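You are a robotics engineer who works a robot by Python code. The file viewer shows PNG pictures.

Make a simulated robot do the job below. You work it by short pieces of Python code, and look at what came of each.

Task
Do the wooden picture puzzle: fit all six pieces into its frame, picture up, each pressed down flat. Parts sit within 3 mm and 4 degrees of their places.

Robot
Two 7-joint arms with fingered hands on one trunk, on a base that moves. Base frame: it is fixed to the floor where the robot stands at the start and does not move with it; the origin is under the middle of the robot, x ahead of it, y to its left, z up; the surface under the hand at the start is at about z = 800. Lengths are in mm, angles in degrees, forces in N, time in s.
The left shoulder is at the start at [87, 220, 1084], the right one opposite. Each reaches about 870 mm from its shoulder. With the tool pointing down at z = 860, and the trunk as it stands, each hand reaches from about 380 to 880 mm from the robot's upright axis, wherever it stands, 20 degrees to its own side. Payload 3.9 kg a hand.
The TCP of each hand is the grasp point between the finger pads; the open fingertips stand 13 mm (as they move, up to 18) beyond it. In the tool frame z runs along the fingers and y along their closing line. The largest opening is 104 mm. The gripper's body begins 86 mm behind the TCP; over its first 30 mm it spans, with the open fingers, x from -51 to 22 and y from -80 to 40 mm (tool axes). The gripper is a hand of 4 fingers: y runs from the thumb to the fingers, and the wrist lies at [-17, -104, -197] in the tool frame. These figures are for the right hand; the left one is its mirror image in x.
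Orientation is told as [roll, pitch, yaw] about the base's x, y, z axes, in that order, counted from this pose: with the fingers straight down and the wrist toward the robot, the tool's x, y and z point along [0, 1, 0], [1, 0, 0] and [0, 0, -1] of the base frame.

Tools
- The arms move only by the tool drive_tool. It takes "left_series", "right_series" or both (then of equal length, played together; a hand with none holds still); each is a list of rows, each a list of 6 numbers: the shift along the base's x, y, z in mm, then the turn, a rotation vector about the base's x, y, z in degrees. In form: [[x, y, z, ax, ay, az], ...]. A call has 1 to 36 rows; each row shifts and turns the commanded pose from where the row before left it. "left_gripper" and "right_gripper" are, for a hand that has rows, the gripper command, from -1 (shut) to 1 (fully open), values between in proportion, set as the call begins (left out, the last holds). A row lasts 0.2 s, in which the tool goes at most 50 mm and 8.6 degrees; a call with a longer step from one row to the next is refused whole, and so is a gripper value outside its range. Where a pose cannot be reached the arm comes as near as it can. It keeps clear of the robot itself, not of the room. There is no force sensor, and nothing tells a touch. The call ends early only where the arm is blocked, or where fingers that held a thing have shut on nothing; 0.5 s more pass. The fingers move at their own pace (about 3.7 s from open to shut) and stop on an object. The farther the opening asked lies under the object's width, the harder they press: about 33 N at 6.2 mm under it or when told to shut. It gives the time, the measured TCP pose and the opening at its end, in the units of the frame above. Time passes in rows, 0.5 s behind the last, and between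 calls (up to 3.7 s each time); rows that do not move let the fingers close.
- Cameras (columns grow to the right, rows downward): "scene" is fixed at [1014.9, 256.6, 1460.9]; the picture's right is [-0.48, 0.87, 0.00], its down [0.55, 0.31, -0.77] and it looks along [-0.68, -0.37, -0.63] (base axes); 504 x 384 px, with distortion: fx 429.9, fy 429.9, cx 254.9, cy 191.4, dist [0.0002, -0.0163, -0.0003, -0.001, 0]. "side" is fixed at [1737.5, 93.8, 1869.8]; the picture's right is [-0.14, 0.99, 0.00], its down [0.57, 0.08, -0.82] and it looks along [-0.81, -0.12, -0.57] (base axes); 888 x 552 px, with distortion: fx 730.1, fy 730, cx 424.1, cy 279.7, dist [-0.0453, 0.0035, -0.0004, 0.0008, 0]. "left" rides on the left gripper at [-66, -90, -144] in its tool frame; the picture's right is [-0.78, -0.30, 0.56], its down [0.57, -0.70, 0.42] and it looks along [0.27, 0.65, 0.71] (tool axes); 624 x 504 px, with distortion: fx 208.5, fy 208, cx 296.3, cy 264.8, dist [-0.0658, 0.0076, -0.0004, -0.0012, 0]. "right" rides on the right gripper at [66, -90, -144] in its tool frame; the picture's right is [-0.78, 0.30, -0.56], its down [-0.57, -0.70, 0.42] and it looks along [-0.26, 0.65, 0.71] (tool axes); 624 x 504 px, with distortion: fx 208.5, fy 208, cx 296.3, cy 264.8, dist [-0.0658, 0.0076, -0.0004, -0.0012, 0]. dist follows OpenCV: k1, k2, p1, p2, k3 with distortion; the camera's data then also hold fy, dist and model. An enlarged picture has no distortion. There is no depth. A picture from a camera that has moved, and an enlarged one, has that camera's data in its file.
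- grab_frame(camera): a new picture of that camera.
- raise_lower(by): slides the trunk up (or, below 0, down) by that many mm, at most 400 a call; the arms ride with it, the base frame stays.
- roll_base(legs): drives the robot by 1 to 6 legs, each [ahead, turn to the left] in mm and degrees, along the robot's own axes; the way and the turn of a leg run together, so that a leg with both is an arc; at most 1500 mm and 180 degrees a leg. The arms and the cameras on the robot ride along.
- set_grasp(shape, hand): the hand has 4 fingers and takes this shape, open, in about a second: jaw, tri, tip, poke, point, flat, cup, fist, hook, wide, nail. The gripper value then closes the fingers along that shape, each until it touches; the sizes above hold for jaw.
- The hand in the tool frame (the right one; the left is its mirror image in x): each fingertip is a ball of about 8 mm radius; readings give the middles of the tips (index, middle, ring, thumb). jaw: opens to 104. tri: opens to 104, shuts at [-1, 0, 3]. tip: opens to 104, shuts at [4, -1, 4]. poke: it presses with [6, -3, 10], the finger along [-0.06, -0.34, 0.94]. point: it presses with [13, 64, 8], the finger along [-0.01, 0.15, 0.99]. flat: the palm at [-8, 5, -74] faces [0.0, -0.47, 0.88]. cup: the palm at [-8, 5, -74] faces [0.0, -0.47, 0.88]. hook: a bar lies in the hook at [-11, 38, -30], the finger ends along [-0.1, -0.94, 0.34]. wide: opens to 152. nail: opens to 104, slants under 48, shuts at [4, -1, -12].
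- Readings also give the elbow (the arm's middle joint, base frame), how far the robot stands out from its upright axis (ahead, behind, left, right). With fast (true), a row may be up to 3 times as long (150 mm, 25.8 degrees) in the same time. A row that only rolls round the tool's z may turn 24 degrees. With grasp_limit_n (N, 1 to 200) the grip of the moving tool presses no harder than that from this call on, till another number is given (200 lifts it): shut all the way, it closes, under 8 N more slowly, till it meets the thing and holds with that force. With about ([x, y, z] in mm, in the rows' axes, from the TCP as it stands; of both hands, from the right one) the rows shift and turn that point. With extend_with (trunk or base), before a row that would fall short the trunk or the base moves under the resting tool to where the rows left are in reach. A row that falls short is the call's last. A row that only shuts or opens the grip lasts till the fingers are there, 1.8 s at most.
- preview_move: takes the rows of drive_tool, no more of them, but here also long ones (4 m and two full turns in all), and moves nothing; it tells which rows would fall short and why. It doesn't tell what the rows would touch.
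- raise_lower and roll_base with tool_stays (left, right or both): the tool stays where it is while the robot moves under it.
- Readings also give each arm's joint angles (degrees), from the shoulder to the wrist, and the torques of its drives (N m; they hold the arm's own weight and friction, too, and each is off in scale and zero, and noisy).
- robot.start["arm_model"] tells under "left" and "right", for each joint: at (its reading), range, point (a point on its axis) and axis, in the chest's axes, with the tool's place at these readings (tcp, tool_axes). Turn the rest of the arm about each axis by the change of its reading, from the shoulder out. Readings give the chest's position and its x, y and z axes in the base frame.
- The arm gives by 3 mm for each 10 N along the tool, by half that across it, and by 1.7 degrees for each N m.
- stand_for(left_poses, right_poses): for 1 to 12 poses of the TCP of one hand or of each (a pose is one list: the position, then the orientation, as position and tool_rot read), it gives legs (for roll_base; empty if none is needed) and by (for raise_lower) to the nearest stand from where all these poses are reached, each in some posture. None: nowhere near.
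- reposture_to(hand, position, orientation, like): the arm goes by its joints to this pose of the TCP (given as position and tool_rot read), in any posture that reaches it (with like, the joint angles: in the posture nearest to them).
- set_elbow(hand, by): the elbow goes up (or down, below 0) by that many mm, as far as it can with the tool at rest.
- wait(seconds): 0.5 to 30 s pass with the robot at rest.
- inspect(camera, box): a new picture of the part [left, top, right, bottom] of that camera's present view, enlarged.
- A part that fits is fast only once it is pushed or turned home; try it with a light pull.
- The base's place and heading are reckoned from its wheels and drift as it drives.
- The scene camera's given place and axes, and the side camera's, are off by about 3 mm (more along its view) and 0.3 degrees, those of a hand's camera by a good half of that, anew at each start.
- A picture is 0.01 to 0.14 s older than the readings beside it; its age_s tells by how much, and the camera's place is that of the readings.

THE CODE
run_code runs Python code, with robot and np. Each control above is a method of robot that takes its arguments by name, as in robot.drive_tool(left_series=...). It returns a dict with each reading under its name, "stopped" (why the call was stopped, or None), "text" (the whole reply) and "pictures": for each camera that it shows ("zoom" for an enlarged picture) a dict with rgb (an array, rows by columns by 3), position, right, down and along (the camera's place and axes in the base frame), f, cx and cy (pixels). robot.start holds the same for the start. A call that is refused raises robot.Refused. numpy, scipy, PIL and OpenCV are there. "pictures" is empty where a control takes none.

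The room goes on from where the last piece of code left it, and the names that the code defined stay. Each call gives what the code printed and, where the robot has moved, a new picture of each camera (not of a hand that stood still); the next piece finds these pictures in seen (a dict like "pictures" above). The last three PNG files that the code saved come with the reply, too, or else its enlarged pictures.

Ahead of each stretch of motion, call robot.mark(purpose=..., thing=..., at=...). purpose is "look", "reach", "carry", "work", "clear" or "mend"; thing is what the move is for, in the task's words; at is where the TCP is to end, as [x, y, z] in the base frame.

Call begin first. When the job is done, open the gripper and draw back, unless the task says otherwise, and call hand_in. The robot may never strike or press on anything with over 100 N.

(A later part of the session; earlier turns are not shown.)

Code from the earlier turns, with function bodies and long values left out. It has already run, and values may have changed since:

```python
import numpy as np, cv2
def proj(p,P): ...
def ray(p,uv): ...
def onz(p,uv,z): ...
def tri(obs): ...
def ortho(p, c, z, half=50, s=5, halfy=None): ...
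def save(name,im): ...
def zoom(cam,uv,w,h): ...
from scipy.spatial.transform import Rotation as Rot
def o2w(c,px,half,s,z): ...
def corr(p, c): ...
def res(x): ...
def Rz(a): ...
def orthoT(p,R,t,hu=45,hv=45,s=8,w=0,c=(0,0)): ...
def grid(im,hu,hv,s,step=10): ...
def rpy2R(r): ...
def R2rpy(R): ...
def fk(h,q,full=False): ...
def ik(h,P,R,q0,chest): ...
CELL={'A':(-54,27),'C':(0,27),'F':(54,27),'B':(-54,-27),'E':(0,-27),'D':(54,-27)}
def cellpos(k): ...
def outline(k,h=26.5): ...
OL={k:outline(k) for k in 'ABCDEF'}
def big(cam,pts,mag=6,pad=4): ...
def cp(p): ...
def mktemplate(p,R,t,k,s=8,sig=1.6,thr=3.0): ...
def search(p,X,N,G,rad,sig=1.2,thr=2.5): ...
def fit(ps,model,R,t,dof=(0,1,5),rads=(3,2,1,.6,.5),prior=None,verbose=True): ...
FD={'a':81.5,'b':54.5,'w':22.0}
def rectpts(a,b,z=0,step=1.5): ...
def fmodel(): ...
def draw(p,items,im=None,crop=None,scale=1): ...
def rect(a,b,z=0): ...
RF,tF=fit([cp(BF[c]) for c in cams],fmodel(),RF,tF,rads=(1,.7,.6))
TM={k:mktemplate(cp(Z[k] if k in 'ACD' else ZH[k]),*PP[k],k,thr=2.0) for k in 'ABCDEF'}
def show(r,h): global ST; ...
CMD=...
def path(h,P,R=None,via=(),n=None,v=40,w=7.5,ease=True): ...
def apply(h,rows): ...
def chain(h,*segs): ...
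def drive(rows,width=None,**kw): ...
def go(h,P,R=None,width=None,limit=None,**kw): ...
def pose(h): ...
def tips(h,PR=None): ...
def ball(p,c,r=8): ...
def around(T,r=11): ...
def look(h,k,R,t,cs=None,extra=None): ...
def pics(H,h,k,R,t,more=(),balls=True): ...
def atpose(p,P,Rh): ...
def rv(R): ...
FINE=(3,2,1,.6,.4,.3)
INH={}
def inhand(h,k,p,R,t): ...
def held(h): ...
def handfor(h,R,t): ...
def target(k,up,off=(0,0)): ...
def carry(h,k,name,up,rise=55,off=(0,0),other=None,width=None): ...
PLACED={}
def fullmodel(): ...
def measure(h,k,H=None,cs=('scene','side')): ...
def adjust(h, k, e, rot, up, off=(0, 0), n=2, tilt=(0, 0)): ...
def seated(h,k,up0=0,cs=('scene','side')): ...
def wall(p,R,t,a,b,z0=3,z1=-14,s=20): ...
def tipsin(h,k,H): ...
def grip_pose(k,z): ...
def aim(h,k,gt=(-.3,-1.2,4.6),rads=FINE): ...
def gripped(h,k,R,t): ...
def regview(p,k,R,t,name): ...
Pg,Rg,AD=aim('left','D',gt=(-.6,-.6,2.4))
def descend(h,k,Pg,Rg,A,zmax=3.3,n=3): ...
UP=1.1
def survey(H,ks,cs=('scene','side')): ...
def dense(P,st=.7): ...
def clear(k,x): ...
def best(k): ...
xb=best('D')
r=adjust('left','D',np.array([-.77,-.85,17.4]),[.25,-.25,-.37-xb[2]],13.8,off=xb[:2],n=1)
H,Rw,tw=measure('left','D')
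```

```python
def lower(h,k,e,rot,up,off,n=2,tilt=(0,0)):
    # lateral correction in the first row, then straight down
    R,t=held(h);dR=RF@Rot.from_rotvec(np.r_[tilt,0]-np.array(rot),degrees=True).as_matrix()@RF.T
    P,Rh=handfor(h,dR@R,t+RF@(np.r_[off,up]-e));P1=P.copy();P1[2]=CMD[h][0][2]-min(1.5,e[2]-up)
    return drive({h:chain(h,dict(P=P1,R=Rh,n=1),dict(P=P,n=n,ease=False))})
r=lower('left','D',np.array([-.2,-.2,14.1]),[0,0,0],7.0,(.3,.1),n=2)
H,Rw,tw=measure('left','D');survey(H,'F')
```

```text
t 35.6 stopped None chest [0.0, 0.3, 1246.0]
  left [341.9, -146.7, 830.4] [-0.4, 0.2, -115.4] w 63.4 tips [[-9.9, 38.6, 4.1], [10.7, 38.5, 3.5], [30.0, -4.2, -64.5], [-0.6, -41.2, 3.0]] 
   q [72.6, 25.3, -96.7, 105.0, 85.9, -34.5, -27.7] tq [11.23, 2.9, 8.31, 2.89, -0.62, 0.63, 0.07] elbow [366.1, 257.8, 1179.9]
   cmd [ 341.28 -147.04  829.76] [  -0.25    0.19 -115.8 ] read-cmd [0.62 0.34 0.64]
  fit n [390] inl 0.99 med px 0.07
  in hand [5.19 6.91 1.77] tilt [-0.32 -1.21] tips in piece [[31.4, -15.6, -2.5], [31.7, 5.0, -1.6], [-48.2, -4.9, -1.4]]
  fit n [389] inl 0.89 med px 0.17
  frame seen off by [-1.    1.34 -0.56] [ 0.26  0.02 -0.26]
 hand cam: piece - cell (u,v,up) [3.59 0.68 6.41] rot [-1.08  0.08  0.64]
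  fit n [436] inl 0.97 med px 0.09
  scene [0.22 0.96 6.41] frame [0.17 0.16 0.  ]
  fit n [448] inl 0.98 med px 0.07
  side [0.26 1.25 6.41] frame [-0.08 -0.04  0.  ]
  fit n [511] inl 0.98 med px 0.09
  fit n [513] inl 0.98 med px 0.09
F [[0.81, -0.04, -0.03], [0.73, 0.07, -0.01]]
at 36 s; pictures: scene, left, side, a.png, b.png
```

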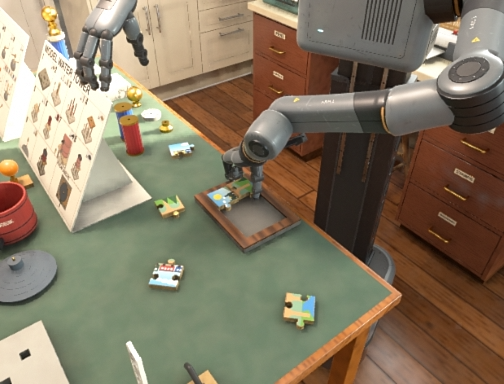

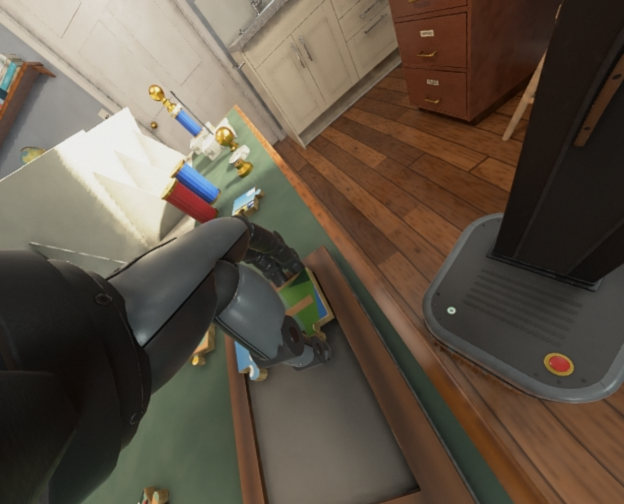

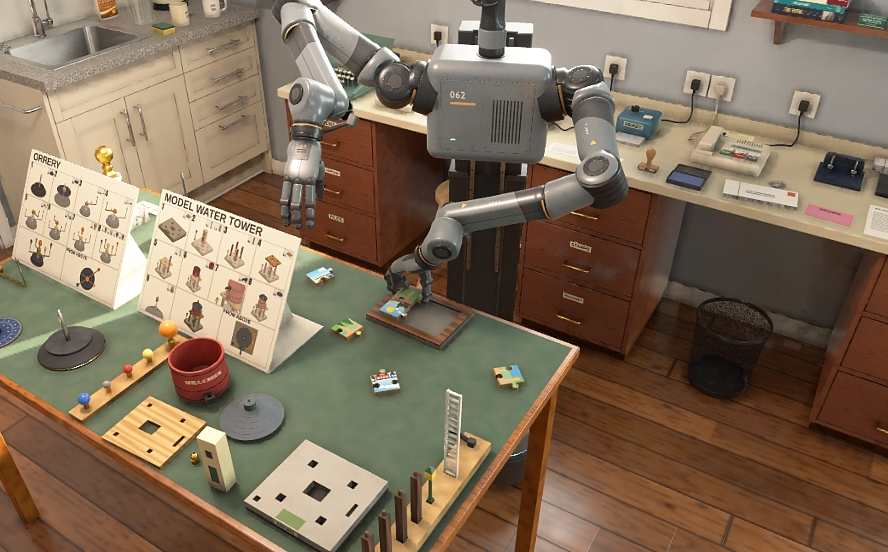

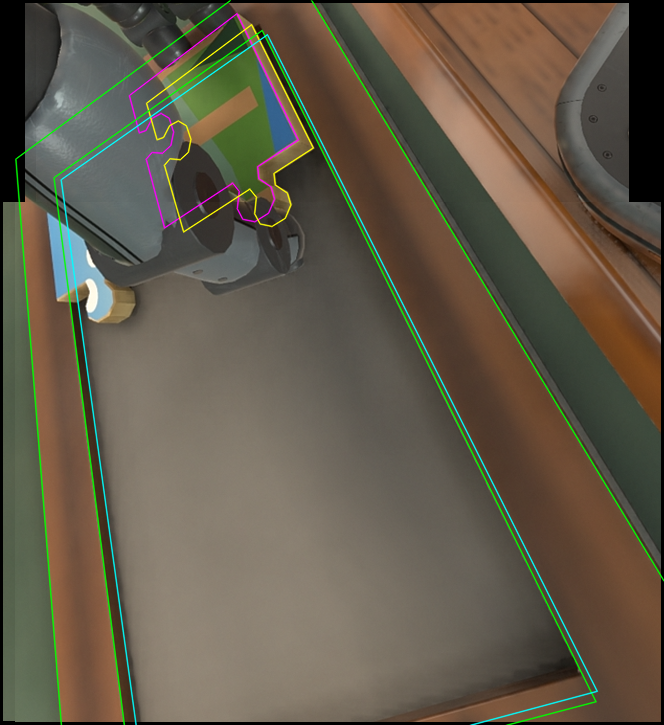

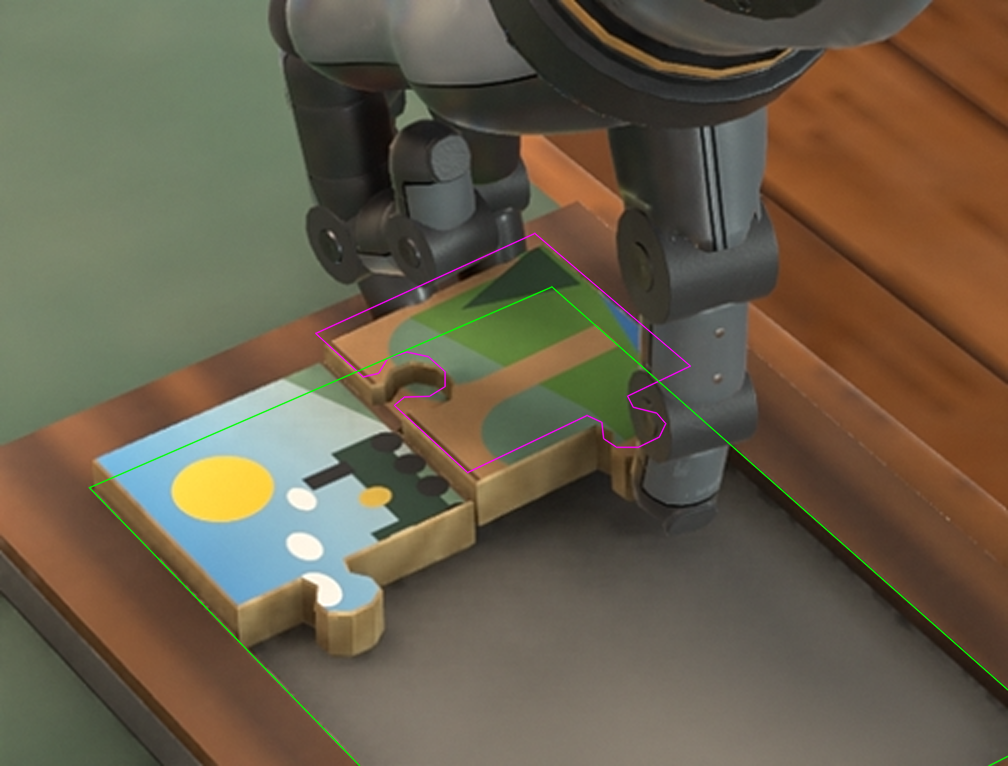

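```python
def findframe(p,verbose=True):
    m=fmodel();cand=[]
    for du in (-3,0,3):
        for dv in (-2.5,0,2.5):
            try:
                Rf,tf=fit([p],m,RF,tF+RF@[du,dv,0],dof=(0,1,2,5),rads=(2.5,1.5,1),verbose=False)
                Rf,tf=fit([p],m,Rf,tf,dof=range(6),rads=(.8,.6,.5),verbose=False)
            except Exception: continue
            X=m['X']@Rf.T+tf;q,n,ok,sc=search(p,X,m['N']@Rf.T,None,.5)
            cand.append((np.exp(-(((q-proj(p,X))*n).sum(1)[ok]/.6)**2).sum(),Rf,tf))
    s,Rf,tf=max(cand,key=lambda c:c[0])
    if verbose: print('  frame scores',sorted([int(c[0]) for c in cand])[::-1],'seen off by',tf-tF,rv(Rf@RF.T))
    return Rf,tf
def measure(h,k,H=None,cs=('scene','side'),free=None,mag=3):
    R,t=held(h) if free is None else target(k,free)
    if H is None:
        H={h:big(h,np.vstack([rect(104,77)@RF.T+tF,OL[k]@R.T+t]),mag=mag)}
        for c in cs:H[c]=big(c,np.vstack([OL[k]@R.T+t,rect(75,50)@RF.T+tF]),pad=0)
    p=atpose(H[h],*CMD[h]);Rf,tf=findframe(p);c=np.r_[CELL[k],6]
    if free is None: R2,t2=inhand(h,k,H[h],R,t)
    else: R2,t2=fit([p],TM[k],Rf,tf+Rf@(c+[0,0,free]),dof=range(6),rads=FINE);print('  tips in piece',((tips(h,CMD[h])-t2)@R2).round(1).tolist())
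    e=Rf.T@(t2-tf)-c;Re=Rf.T@R2
    print(' hand cam: piece - cell (u,v,up)',e,'rot',rv(Re))
    Rw,tw=RF@Re,tF+RF@(e+c)
    for cc in cs:
        try:
            q=cp(H[cc]);Rg,tg=fit([q],fmodel(),RF,tF,dof=(0,1),rads=(.9,.7),verbose=False)
            R3,t3=fit([q],TM[k],Rw,tw+tg-tF,dof=(0,1),rads=(2,1.5,1,.6));print(' ',cc,RF.T@(t3-tg)-c,'frame',tg-tF)
        except Exception as ex: print(cc,ex)
    save('a.png',draw(p,[(OL[k]@R2.T+t2,(255,0,255)),(rect(FD['a'],FD['b'])@Rf.T+tf,(0,255,0))]+([((OL[k]-[0,0,11.5])@R2.T+t2,(255,255,0))] if free is None else [])))
    q=cp(H[cs[0]]);save('b.png',draw(q,[(OL[k]@Rw.T+tw,(255,0,255))] if free is None else [],scale=2))
    if free is not None: PLACED[k]=(Re,e+c)
    return H,e,rv(Re)
r=adjust('left','D',np.array([.4,.8,6.3]),[0,0,.5],4.5,off=(.5,.1),n=1)
H,e,ro=measure('left','D')
```

```text
t 35.9 stopped None chest [0.3, 0.0, 1246.0]
  left [341.6, -146.8, 830.0] [-0.1, 0.1, -115.8] w 63.6 tips [[-9.9, 38.6, 4.1], [10.7, 38.5, 3.5], [30.0, -4.2, -64.5], [-0.6, -41.2, 3.0]] 
   q [72.5, 25.4, -96.7, 105.0, 86.1, -34.4, -28.4] tq [10.29, 1.84, 6.43, 2.68, -0.43, 0.1, 0.07] elbow [366.1, 259.1, 1176.7]
   cmd [ 340.68 -146.82  827.96] [  -0.25    0.19 -116.3 ] read-cmd [0.92 0.02 2.04]
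  frame scores [379, 378, 334, 167, 151, 138, 103, 77, 69] seen off by [-2.71 -1.31 -2.12] [ 0.49  0.08 -0.33]
  fit n [390] inl 0.98 med px 0.06
  in hand [5.23 6.95 1.92] tilt [-0.22 -1.09] tips in piece [[31.4, -15.7, -2.4], [31.6, 4.9, -1.5], [-48.3, -4.9, -1.2]]
 hand cam: piece - cell (u,v,up) [0.62 0.47 6.11] rot [-0.8  -0.19  0.26]
  fit n [436] inl 0.97 med px 0.08
  scene [0.54 0.68 6.11] frame [0.01 0.17 0.  ]
  fit n [450] inl 0.97 med px 0.07
  side [0.55 0.78 6.11] frame [-0.05  0.01  0.  ]
at 36 s; pictures: scene, side, a.png, b.png
```

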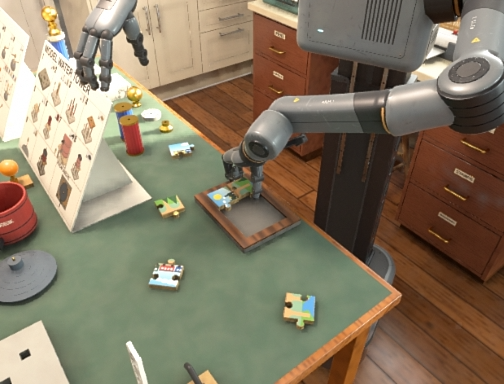

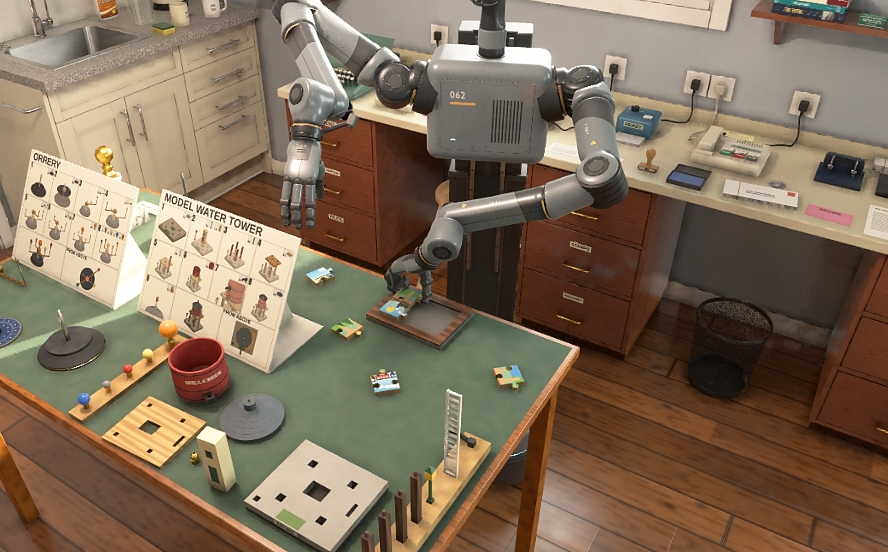

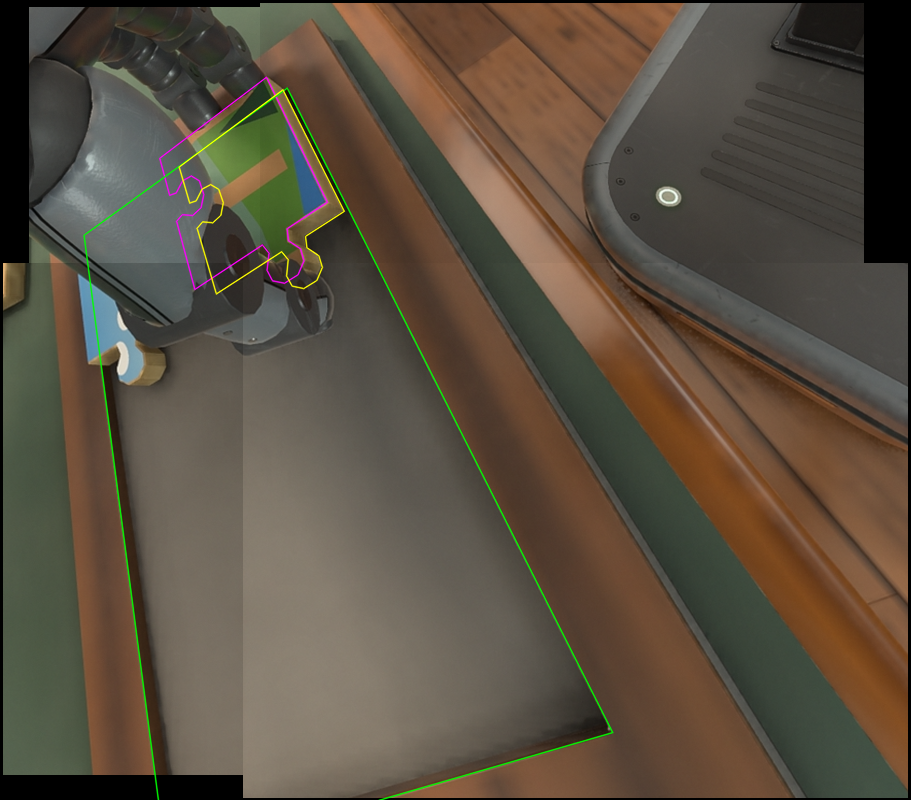

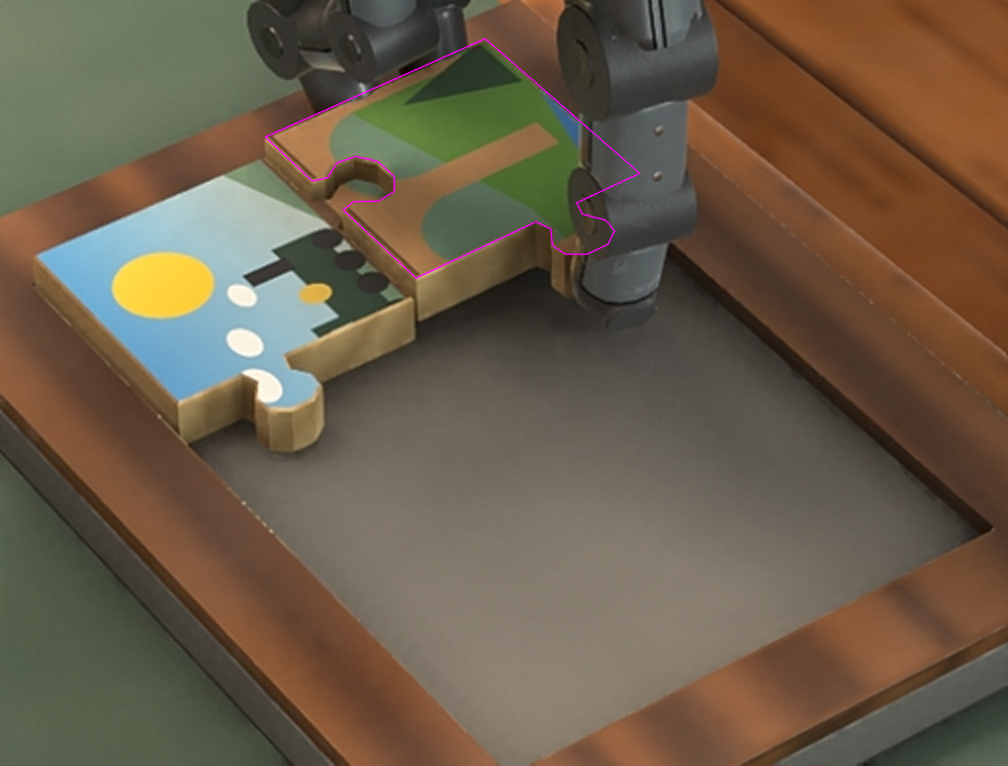

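```python
robot.mark(purpose='clear',thing='puzzle piece with one tree',at=(CMD['left'][0]+[0,0,20]).round(1).tolist())
r=drive({'left':np.array([[0,0,1.6,0,0,0],[0,0,0,0,0,0.]])},{'left':74})
H,e,ro=measure('left','D',free=1.1);survey(H,'FD')
```

```text
t 36.8 stopped None chest [0.1, 0.3, 1245.9]
  left [339.1, -146.7, 829.8] [-0.2, 0.2, -115.8] w 70.4 tips [[-11.4, 42.5, 4.4], [10.6, 41.3, 4.4], [30.0, -4.2, -64.5], [-0.5, -43.9, 2.8]] 
   q [72.5, 25.4, -96.7, 105.2, 86.1, -34.6, -28.2] tq [12.31, 1.95, 8.42, 2.79, -0.5, 0.55, 0.08] elbow [366.1, 259.1, 1176.7]
   cmd [ 340.68 -146.82  829.56] [  -0.25    0.19 -116.3 ] read-cmd [-1.58  0.12  0.24]
  frame scores [352, 352, 312, 309, 296, 284, 91, 90, 73] seen off by [-1.25 -1.89 -0.35] [ 0.4   0.03 -0.28]
  fit n [393] inl 0.97 med px 0.07
  tips in piece [[35.8, -18.6, 2.3], [35.0, 3.5, 2.2], [-50.4, -6.0, 3.5]]
 hand cam: piece - cell (u,v,up) [0.12 0.13 1.34] rot [0.07 0.07 0.22]
  fit n [444] inl 0.98 med px 0.08
  scene [0.04 0.39 1.34] frame [-0.03  0.16  0.  ]
  fit n [461] inl 0.99 med px 0.07
  side [0.04 0.53 1.34] frame [-0.2   0.13  0.  ]
  fit n [511] inl 0.99 med px 0.09
  fit n [512] inl 0.98 med px 0.09
F [[0.78, 0.01, -0.12], [0.73, 0.03, -0.13]]
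  fit n [444] inl 0.99 med px 0.07
  fit n [461] inl 1.00 med px 0.08
D [[0.29, 0.23, 0.27], [0.22, 0.27, 0.35]]
at 37 s; pictures: scene, left, side, a.png, b.png
```

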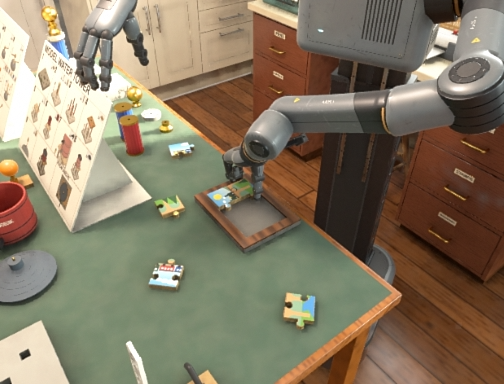

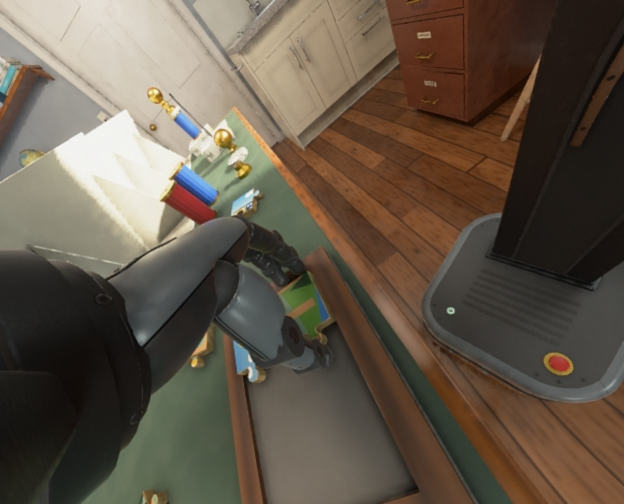

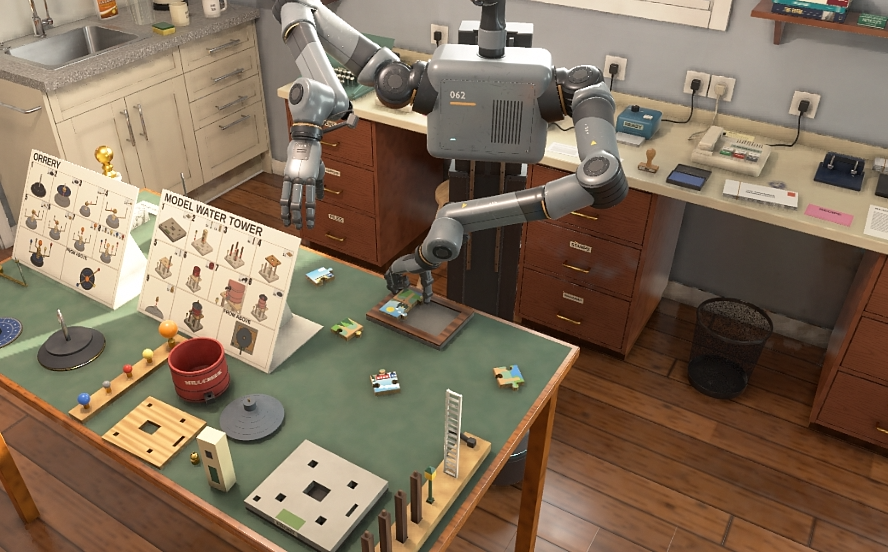

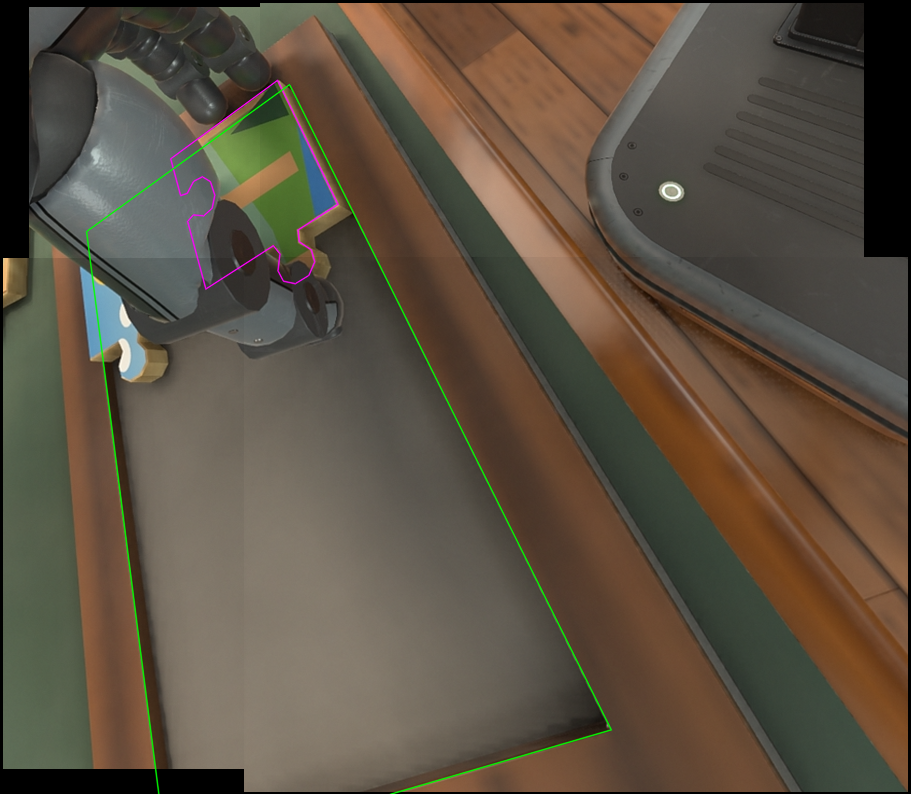

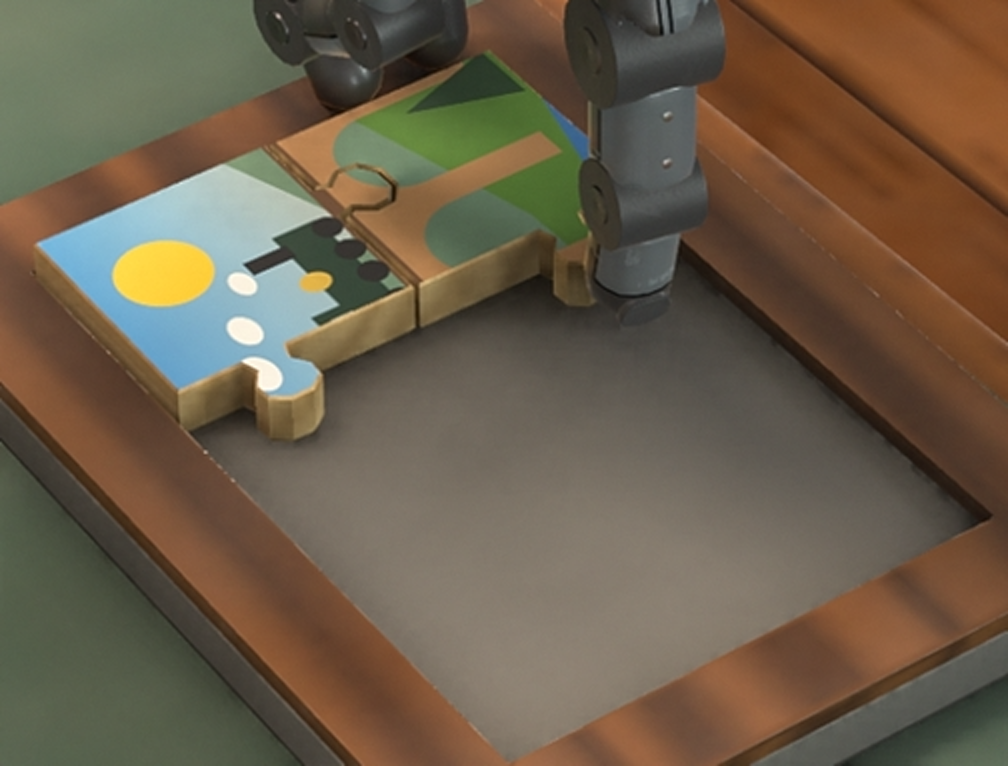

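```python
PB,RB=grip_pose('B',834);Ps=CMD['left'][0]
rowsL=chain('left',dict(P=Ps+[0,0,7],n=1),dict(P=Ps+[0,0,22],n=1),dict(P=PB,R=RB,via=[Ps+[15,0,40],PB+[-10,15,25]],n=15))
PA,RA=grip_pose('A',838);print(PA,R2rpy(RA),PB,R2rpy(RB))
rowsR=path('right',PA,RA,via=[[385,-322,1112],[350,-345,960],PA+[10,10,50]],v=36)
print(len(rowsL),len(rowsR))
def trace(h,rows):
    old=list(CMD[h]);o=[];m=1 if h=='right' else -1
    K=np.array([[66*m,-90,-144],[-17*m,-104,-197],[0,-55,0],[0,55,0],[-10*m,-20,-100]])
    for r in rows: apply(h,[r]);o.append(K@CMD[h][1].T+CMD[h][0])
    CMD[h]=old;return np.array(o)
def pad(r,n): return np.vstack([r,np.zeros((n-len(r),6))])
n=max(len(rowsL),len(rowsR));a=trace('left',pad(rowsL,n));b=trace('right',pad(rowsR,n))
print(np.linalg.norm(a[:,:,None]-b[:,None],axis=3).min((1,2)))
print('fingers to sign',((b[:,3,:2]-[452,-338])@[.92,-.4]).round(),b[:,3,2].round())
print(robot.preview_move(left_series=pad(rowsL,n).tolist(),right_series=pad(rowsR,n).tolist())['text'])
z=robot.inspect(camera='side',box=[200,180,400,390]);z=robot.inspect(camera='right',box=[140,280,420,504])
```

```text
[ 262.76 -391.4   838.  ] [  0.    0.  -42.7] [ 464.76 -279.21  834.  ] [  0.     0.   -31.75]
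17 12
[270.49 247.98 232.08 212.9  197.2  175.35 162.38 157.11 153.03 144.55 135.88 126.1  115.33 108.86 107.31 109.6  112.36]
fingers to sign [  55.   23.   -4.  -18.  -25.  -31.  -41.  -55.  -73.  -89.  -98. -101. -101. -101. -101. -101. -101.] [1123. 1116. 1098. 1068. 1034.  999.  967.  938.  914.  888.  855.  838.  838.  838.  838.  838.  838.]
right hand would fall short: row 2, 3, 4, 5, 6, 7, 8, 9, 10, 11 (row 2: joint 2, 4 at its end (1 is at the shoulder); short by 36.0 mm and 4.0 degrees; another posture of the arm reaches the last pose; with extend_with the robot looks for a place from which the rows are in reach)
left fingertips at the last pose, as now bent (base frame): [[495.0, -310.0, 830.0], [506.0, -291.0, 830.0], [477.0, -251.0, 899.0], [428.0, -256.0, 832.0]]
right fingertips at the last pose, as now bent (base frame): [[315.0, -422.0, 836.0], [300.0, -440.0, 835.0], [284.0, -457.0, 839.0], [219.0, -350.0, 838.0]]
at 37 s; pictures: scene, side, 221_zoom.png, 222_zoom.png
```

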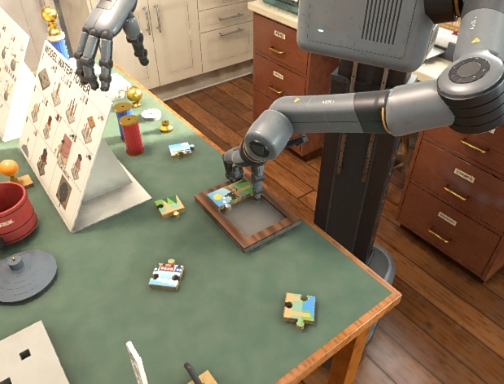

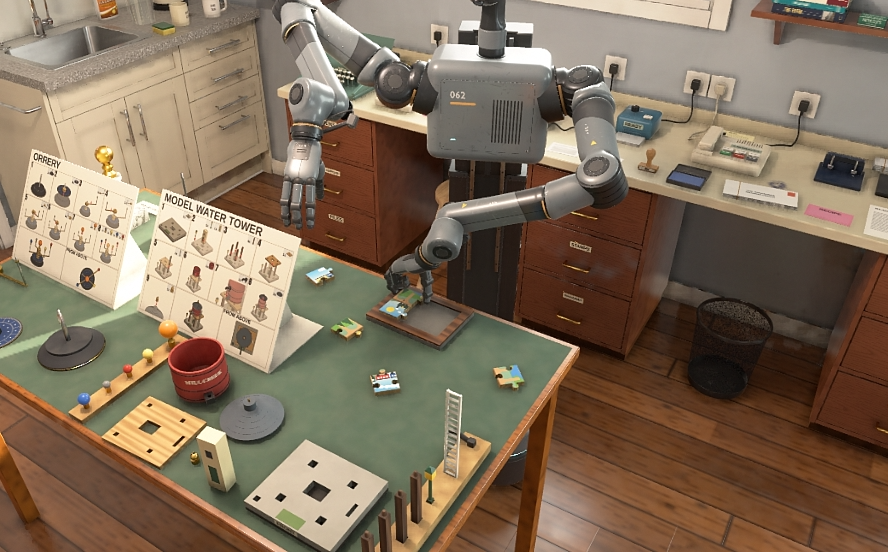

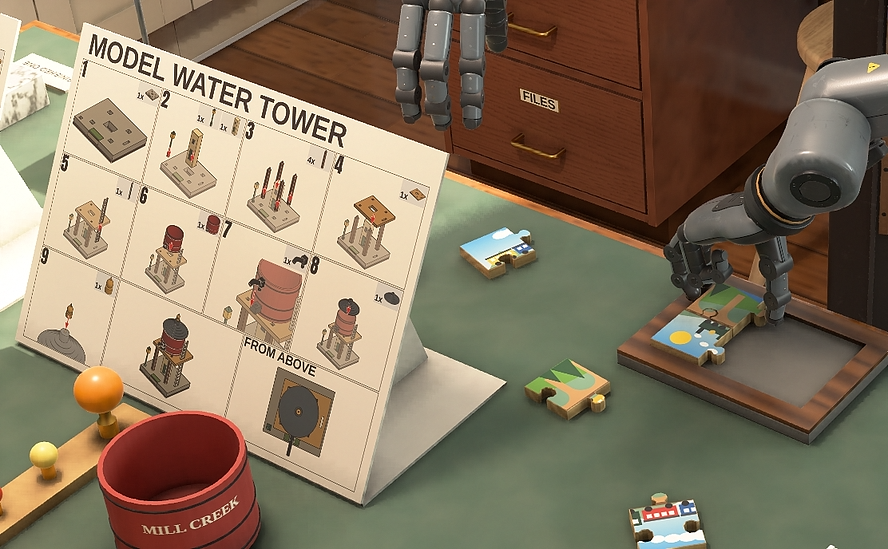

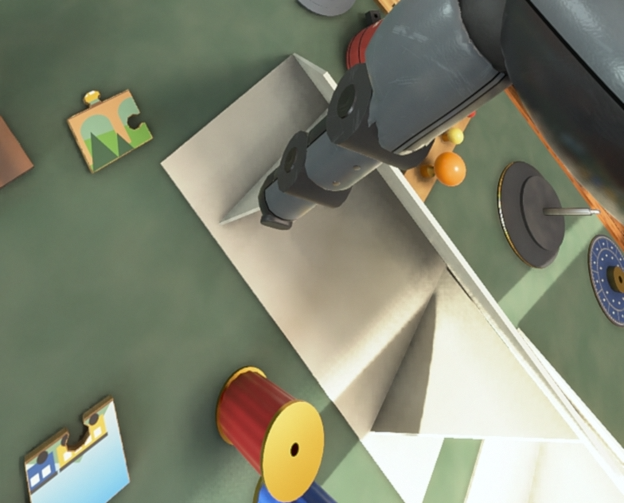

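```python
robot.mark(purpose='clear',thing='puzzle piece with one tree',at=(CMD['left'][0]+[0,0,60]).round(1).tolist())
r=robot.raise_lower(by=60);show(r,'left right')
for h in CMD: CMD[h][0]=CMD[h][0]+[0,0,60]
robot.mark(purpose='reach',thing='puzzle piece with the yellow carriage',at=[PA[0],PA[1],814.5])
r=robot.set_grasp(shape='tri',hand='right');show(r,'right')
zs=robot.inspect(camera='side',box=[200,180,400,390])['pictures']['zoom'];zs['cam']='side';q=cp(zs)
a,b=onz(q,[(505,381),(362,503)],801);print(a,b);nn=np.cross(b-a,[0,0,1]);d=ray(q,(448,153))[0];print('ridge end',q['position']+d*((a-q['position'])@nn)/(d@nn))
rowsR=chain('right',dict(P=[462,-272,1010],R=rpy2R([0,0,0]),via=[[480,-275,1150]],v=44),dict(P=PA,R=RA,via=[[445,-275,900],[350,-330,865],PA+[25,15,15]],v=44))
rowsL=np.vstack([np.zeros((len(rowsR)-6,6)),path('left',PB,RB,via=[PB+[-15,20,40]],w=8)])
print(len(rowsL),len(rowsR))
n=max(len(rowsL),len(rowsR));a=trace('left',pad(rowsL,n));b=trace('right',pad(rowsR,n))
print(np.linalg.norm(a[:,:,None]-b[:,None],axis=3).min((1,2)).round());print(b[:,3].round().tolist())
print(robot.preview_move(left_series=pad(rowsL,n).tolist(),right_series=pad(rowsR,n).tolist())['text'])
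```

```text
t 38.1 stopped None chest [0.2, -1.0, 1305.0]
  left [341.0, -145.5, 888.5] [-0.2, 0.3, -115.8] w 75.2 tips [[-11.1, 45.2, 3.7], [10.9, 44.4, 3.9], [29.9, -7.1, -53.5], [0.9, -45.5, 3.5]] 
   q [72.8, 25.4, -96.9, 105.1, 86.3, -34.5, -28.2] tq [12.57, 2.34, 9.05, 3.4, -0.63, 0.57, 0.13] elbow [366.7, 253.9, 1237.3]
  right [479.8, -326.7, 1185.2] [0.0, 0.1, 0.0] w 103.5 tips [[12.8, 58.7, 2.5], [-11.6, 60.1, 4.3], [-34.7, 59.5, 0.0], [0.2, -59.8, 0.9]] 
   q [31.9, 128.5, -32.7, 140.8, 85.4, -39.0, 53.3] tq [8.01, 8.6, 7.13, -4.61, -0.85, 0.37, -0.03] elbow [53.7, -461.2, 1476.4]
t 39.0 stopped None chest [-0.1, -0.8, 1305.0]
  right [478.8, -326.1, 1186.3] [0.0, 0.0, 0.0] w 103.8 tips [[12.8, 58.7, 2.5], [-11.6, 60.1, 4.3], [-29.8, -6.9, -50.6], [0.2, -59.8, 0.9]] 
   q [31.9, 128.5, -32.7, 140.8, 85.4, -39.0, 53.3] tq [7.56, 8.56, 6.93, -4.46, -0.93, 0.43, 0.02] elbow [53.7, -461.2, 1476.4]
[ 458.5  -334.81  801.  ] [ 631.85 -409.98  801.  ]
ridge end [ 494.67 -350.5  1061.76]
21 15
[264. 226. 194. 170. 153. 148. 143. 122.  91.  80.  77. 105. 147. 166. 160. 141. 126. 114. 109. 109. 112.]
[[534.0, -310.0, 1175.0], [533.0, -284.0, 1146.0], [529.0, -276.0, 1108.0], [525.0, -273.0, 1069.0], [520.0, -272.0, 1030.0], [517.0, -272.0, 1010.0], [514.0, -275.0, 990.0], [506.0, -282.0, 950.0], [491.0, -293.0, 913.0], [462.0, -313.0, 888.0], [427.0, -337.0, 875.0], [391.0, -363.0, 865.0], [356.0, -391.0, 857.0], [320.0, -417.0, 847.0], [303.0, -429.0, 838.0], [303.0, -429.0, 838.0], [303.0, -429.0, 838.0], [303.0, -429.0, 838.0], [303.0, -429.0, 838.0], [303.0, -429.0, 838.0], [303.0, -429.0, 838.0]]
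every row is in reach
left fingertips at the last pose, as now bent (base frame): [[497.0, -311.0, 830.0], [508.0, -293.0, 830.0], [474.0, -249.0, 888.0], [425.0, -254.0, 831.0]]
right fingertips at the last pose, as now bent (base frame): [[315.0, -422.0, 836.0], [300.0, -440.0, 835.0], [238.0, -408.0, 890.0], [219.0, -350.0, 838.0]]
at 39 s; pictures: scene, right, left, side, 226_zoom.png
```

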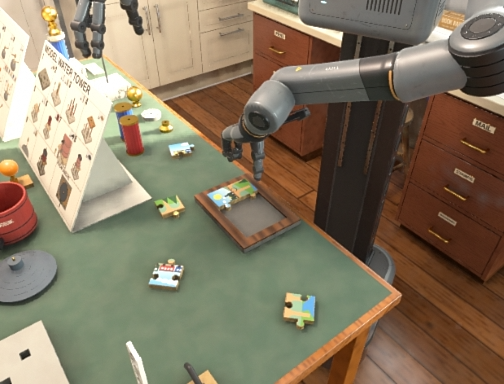

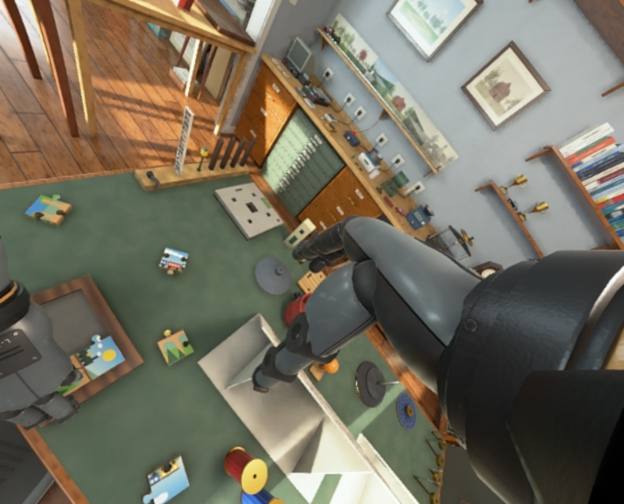

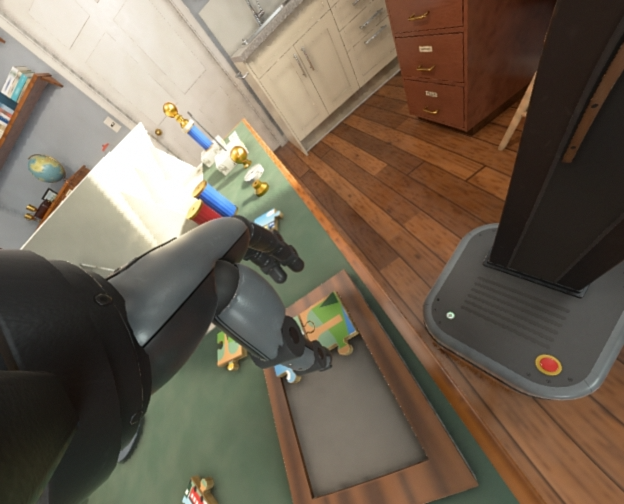

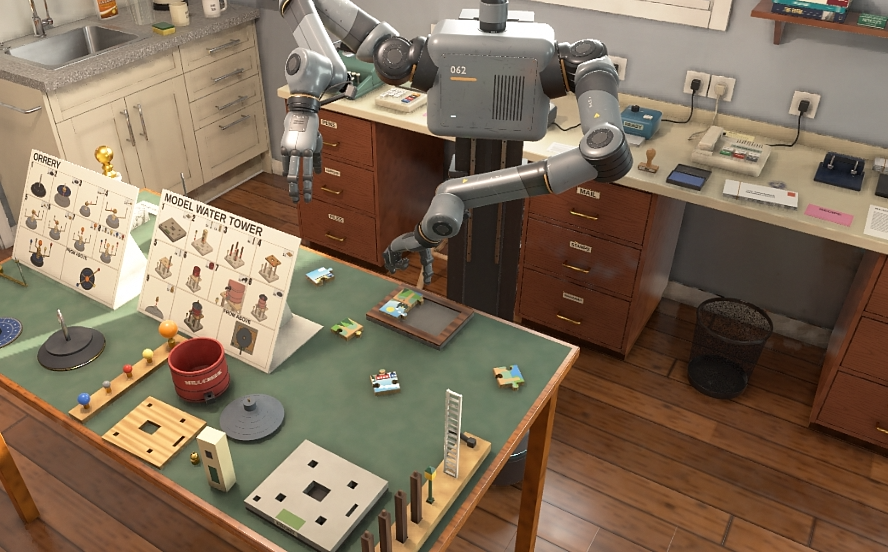

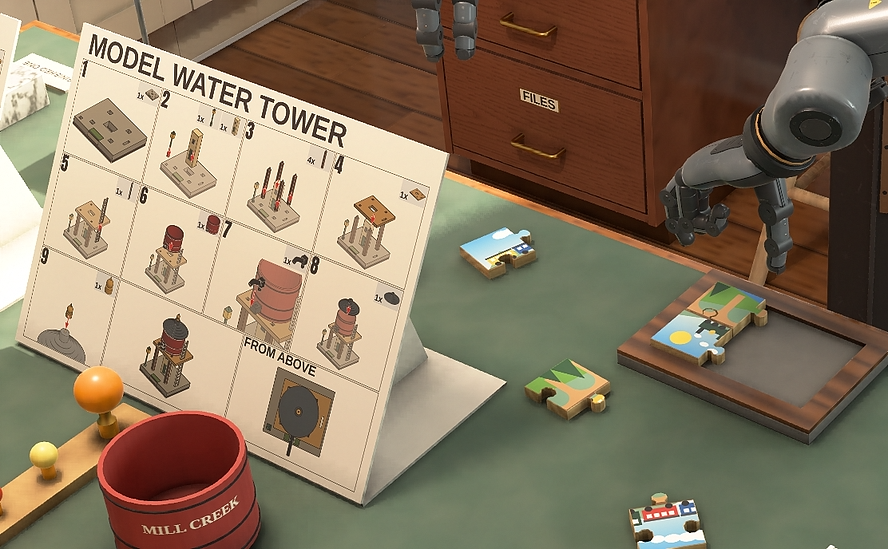

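```python
rowsR=path('right',PA,RA,via=[[480,-262,1150],[465,-260,1010],[440,-268,900],[350,-330,865],PA+[25,15,15]],v=40)
nR=len(rowsR);tot=rowsR[:,3:].sum(0);w=np.zeros(nR);w[nR-8:]=1;w[-1]=.5;w[nR-8]=.5;rowsR[:,3:]=w[:,None]/w.sum()*tot
rowsL=path('left',PB,RB,via=[[440,-110,885],[480,-190,870],PB+[0,10,25]],n=21)
print(len(rowsL),len(rowsR))
n=max(len(rowsL),len(rowsR));a=trace('left',pad(rowsL,n));b=trace('right',pad(rowsR,n))
dm=np.linalg.norm(a[:,:,None]-b[:,None],axis=3).min((1,2));print(dm.round());print(b[:nR,3].round().tolist())
tx=robot.preview_move(left_series=pad(rowsL,n).tolist(),right_series=pad(rowsR,n).tolist())['text'];print(tx)
if 'every row' in tx and dm.min()>100:
    robot.mark(purpose='reach',thing='puzzle pieces with two trees (left hand) and the yellow carriage (right hand)',at=[PB[0],PB[1],814.5])
    r=drive({'left':rowsL,'right':rowsR},{'left':65,'right':79})
    Pg,Rg,AB=aim('left','B',gt=(-.4,-.4,3.3))
```

```text
21 15
[266. 231. 199. 176. 163. 146. 123. 110. 100. 112. 139. 150. 160. 169. 165. 149. 134. 123. 115. 112. 112.]
[[534.0, -310.0, 1176.0], [534.0, -280.0, 1154.0], [531.0, -265.0, 1119.0], [528.0, -261.0, 1082.0], [523.0, -261.0, 1044.0], [517.0, -261.0, 1006.0], [510.0, -263.0, 969.0], [500.0, -270.0, 932.0], [480.0, -288.0, 902.0], [451.0, -312.0, 884.0], [419.0, -338.0, 873.0], [387.0, -365.0, 863.0], [353.0, -392.0, 857.0], [320.0, -418.0, 846.0], [303.0, -429.0, 838.0]]
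every row is in reach
left fingertips at the last pose, as now bent (base frame): [[497.0, -311.0, 830.0], [508.0, -292.0, 830.0], [474.0, -249.0, 888.0], [425.0, -254.0, 831.0]]
right fingertips at the last pose, as now bent (base frame): [[315.0, -422.0, 836.0], [300.0, -440.0, 835.0], [238.0, -408.0, 890.0], [219.0, -350.0, 838.0]]
t 43.8 stopped None chest [-0.2, -1.1, 1305.5]
  left [461.9, -280.1, 834.1] [0.0, 0.1, -31.5] w 66.1 tips [[-10.3, 39.6, 4.4], [11.2, 40.0, 4.1], [29.9, -7.1, -53.5], [0.0, -40.6, 3.4]] 
   q [57.4, -10.0, -93.7, 57.4, 21.2, -51.4, 76.1] tq [11.16, -2.38, 5.92, 3.92, -1.31, 0.32, 0.12] elbow [292.0, 108.2, 1141.9]
  right [264.7, -393.0, 839.1] [-0.1, -0.1, -42.7] w 78.5 tips [[11.2, 47.4, 4.2], [-10.5, 47.0, 4.4], [-30.1, -6.8, -53.3], [-0.1, -48.2, 2.3]] 
   q [-47.0, 70.6, -25.0, 127.8, -19.6, -57.1, 114.0] tq [0.19, 6.34, 3.88, 4.31, -1.0, -0.19, 0.03] elbow [-60.4, -478.4, 1241.7]
   cmd [ 464.76 -279.21  834.  ] [  0.     0.   -31.75] read-cmd [-2.86 -0.89  0.1 ]
   cmd [ 262.76 -391.4   838.  ] [  0.    0.  -42.7] read-cmd [ 1.94 -1.6   1.1 ]
  fit n [384] inl 1.00 med px 0.07
seen off by [ 2.38 -1.48  0.03] [-0.11  0.07 -0.13]
grip at [ 467.68 -280.56  814.72] [  0.     0.   -31.88]
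at 44 s; pictures: scene, right, left, side, a.png, b.png
```

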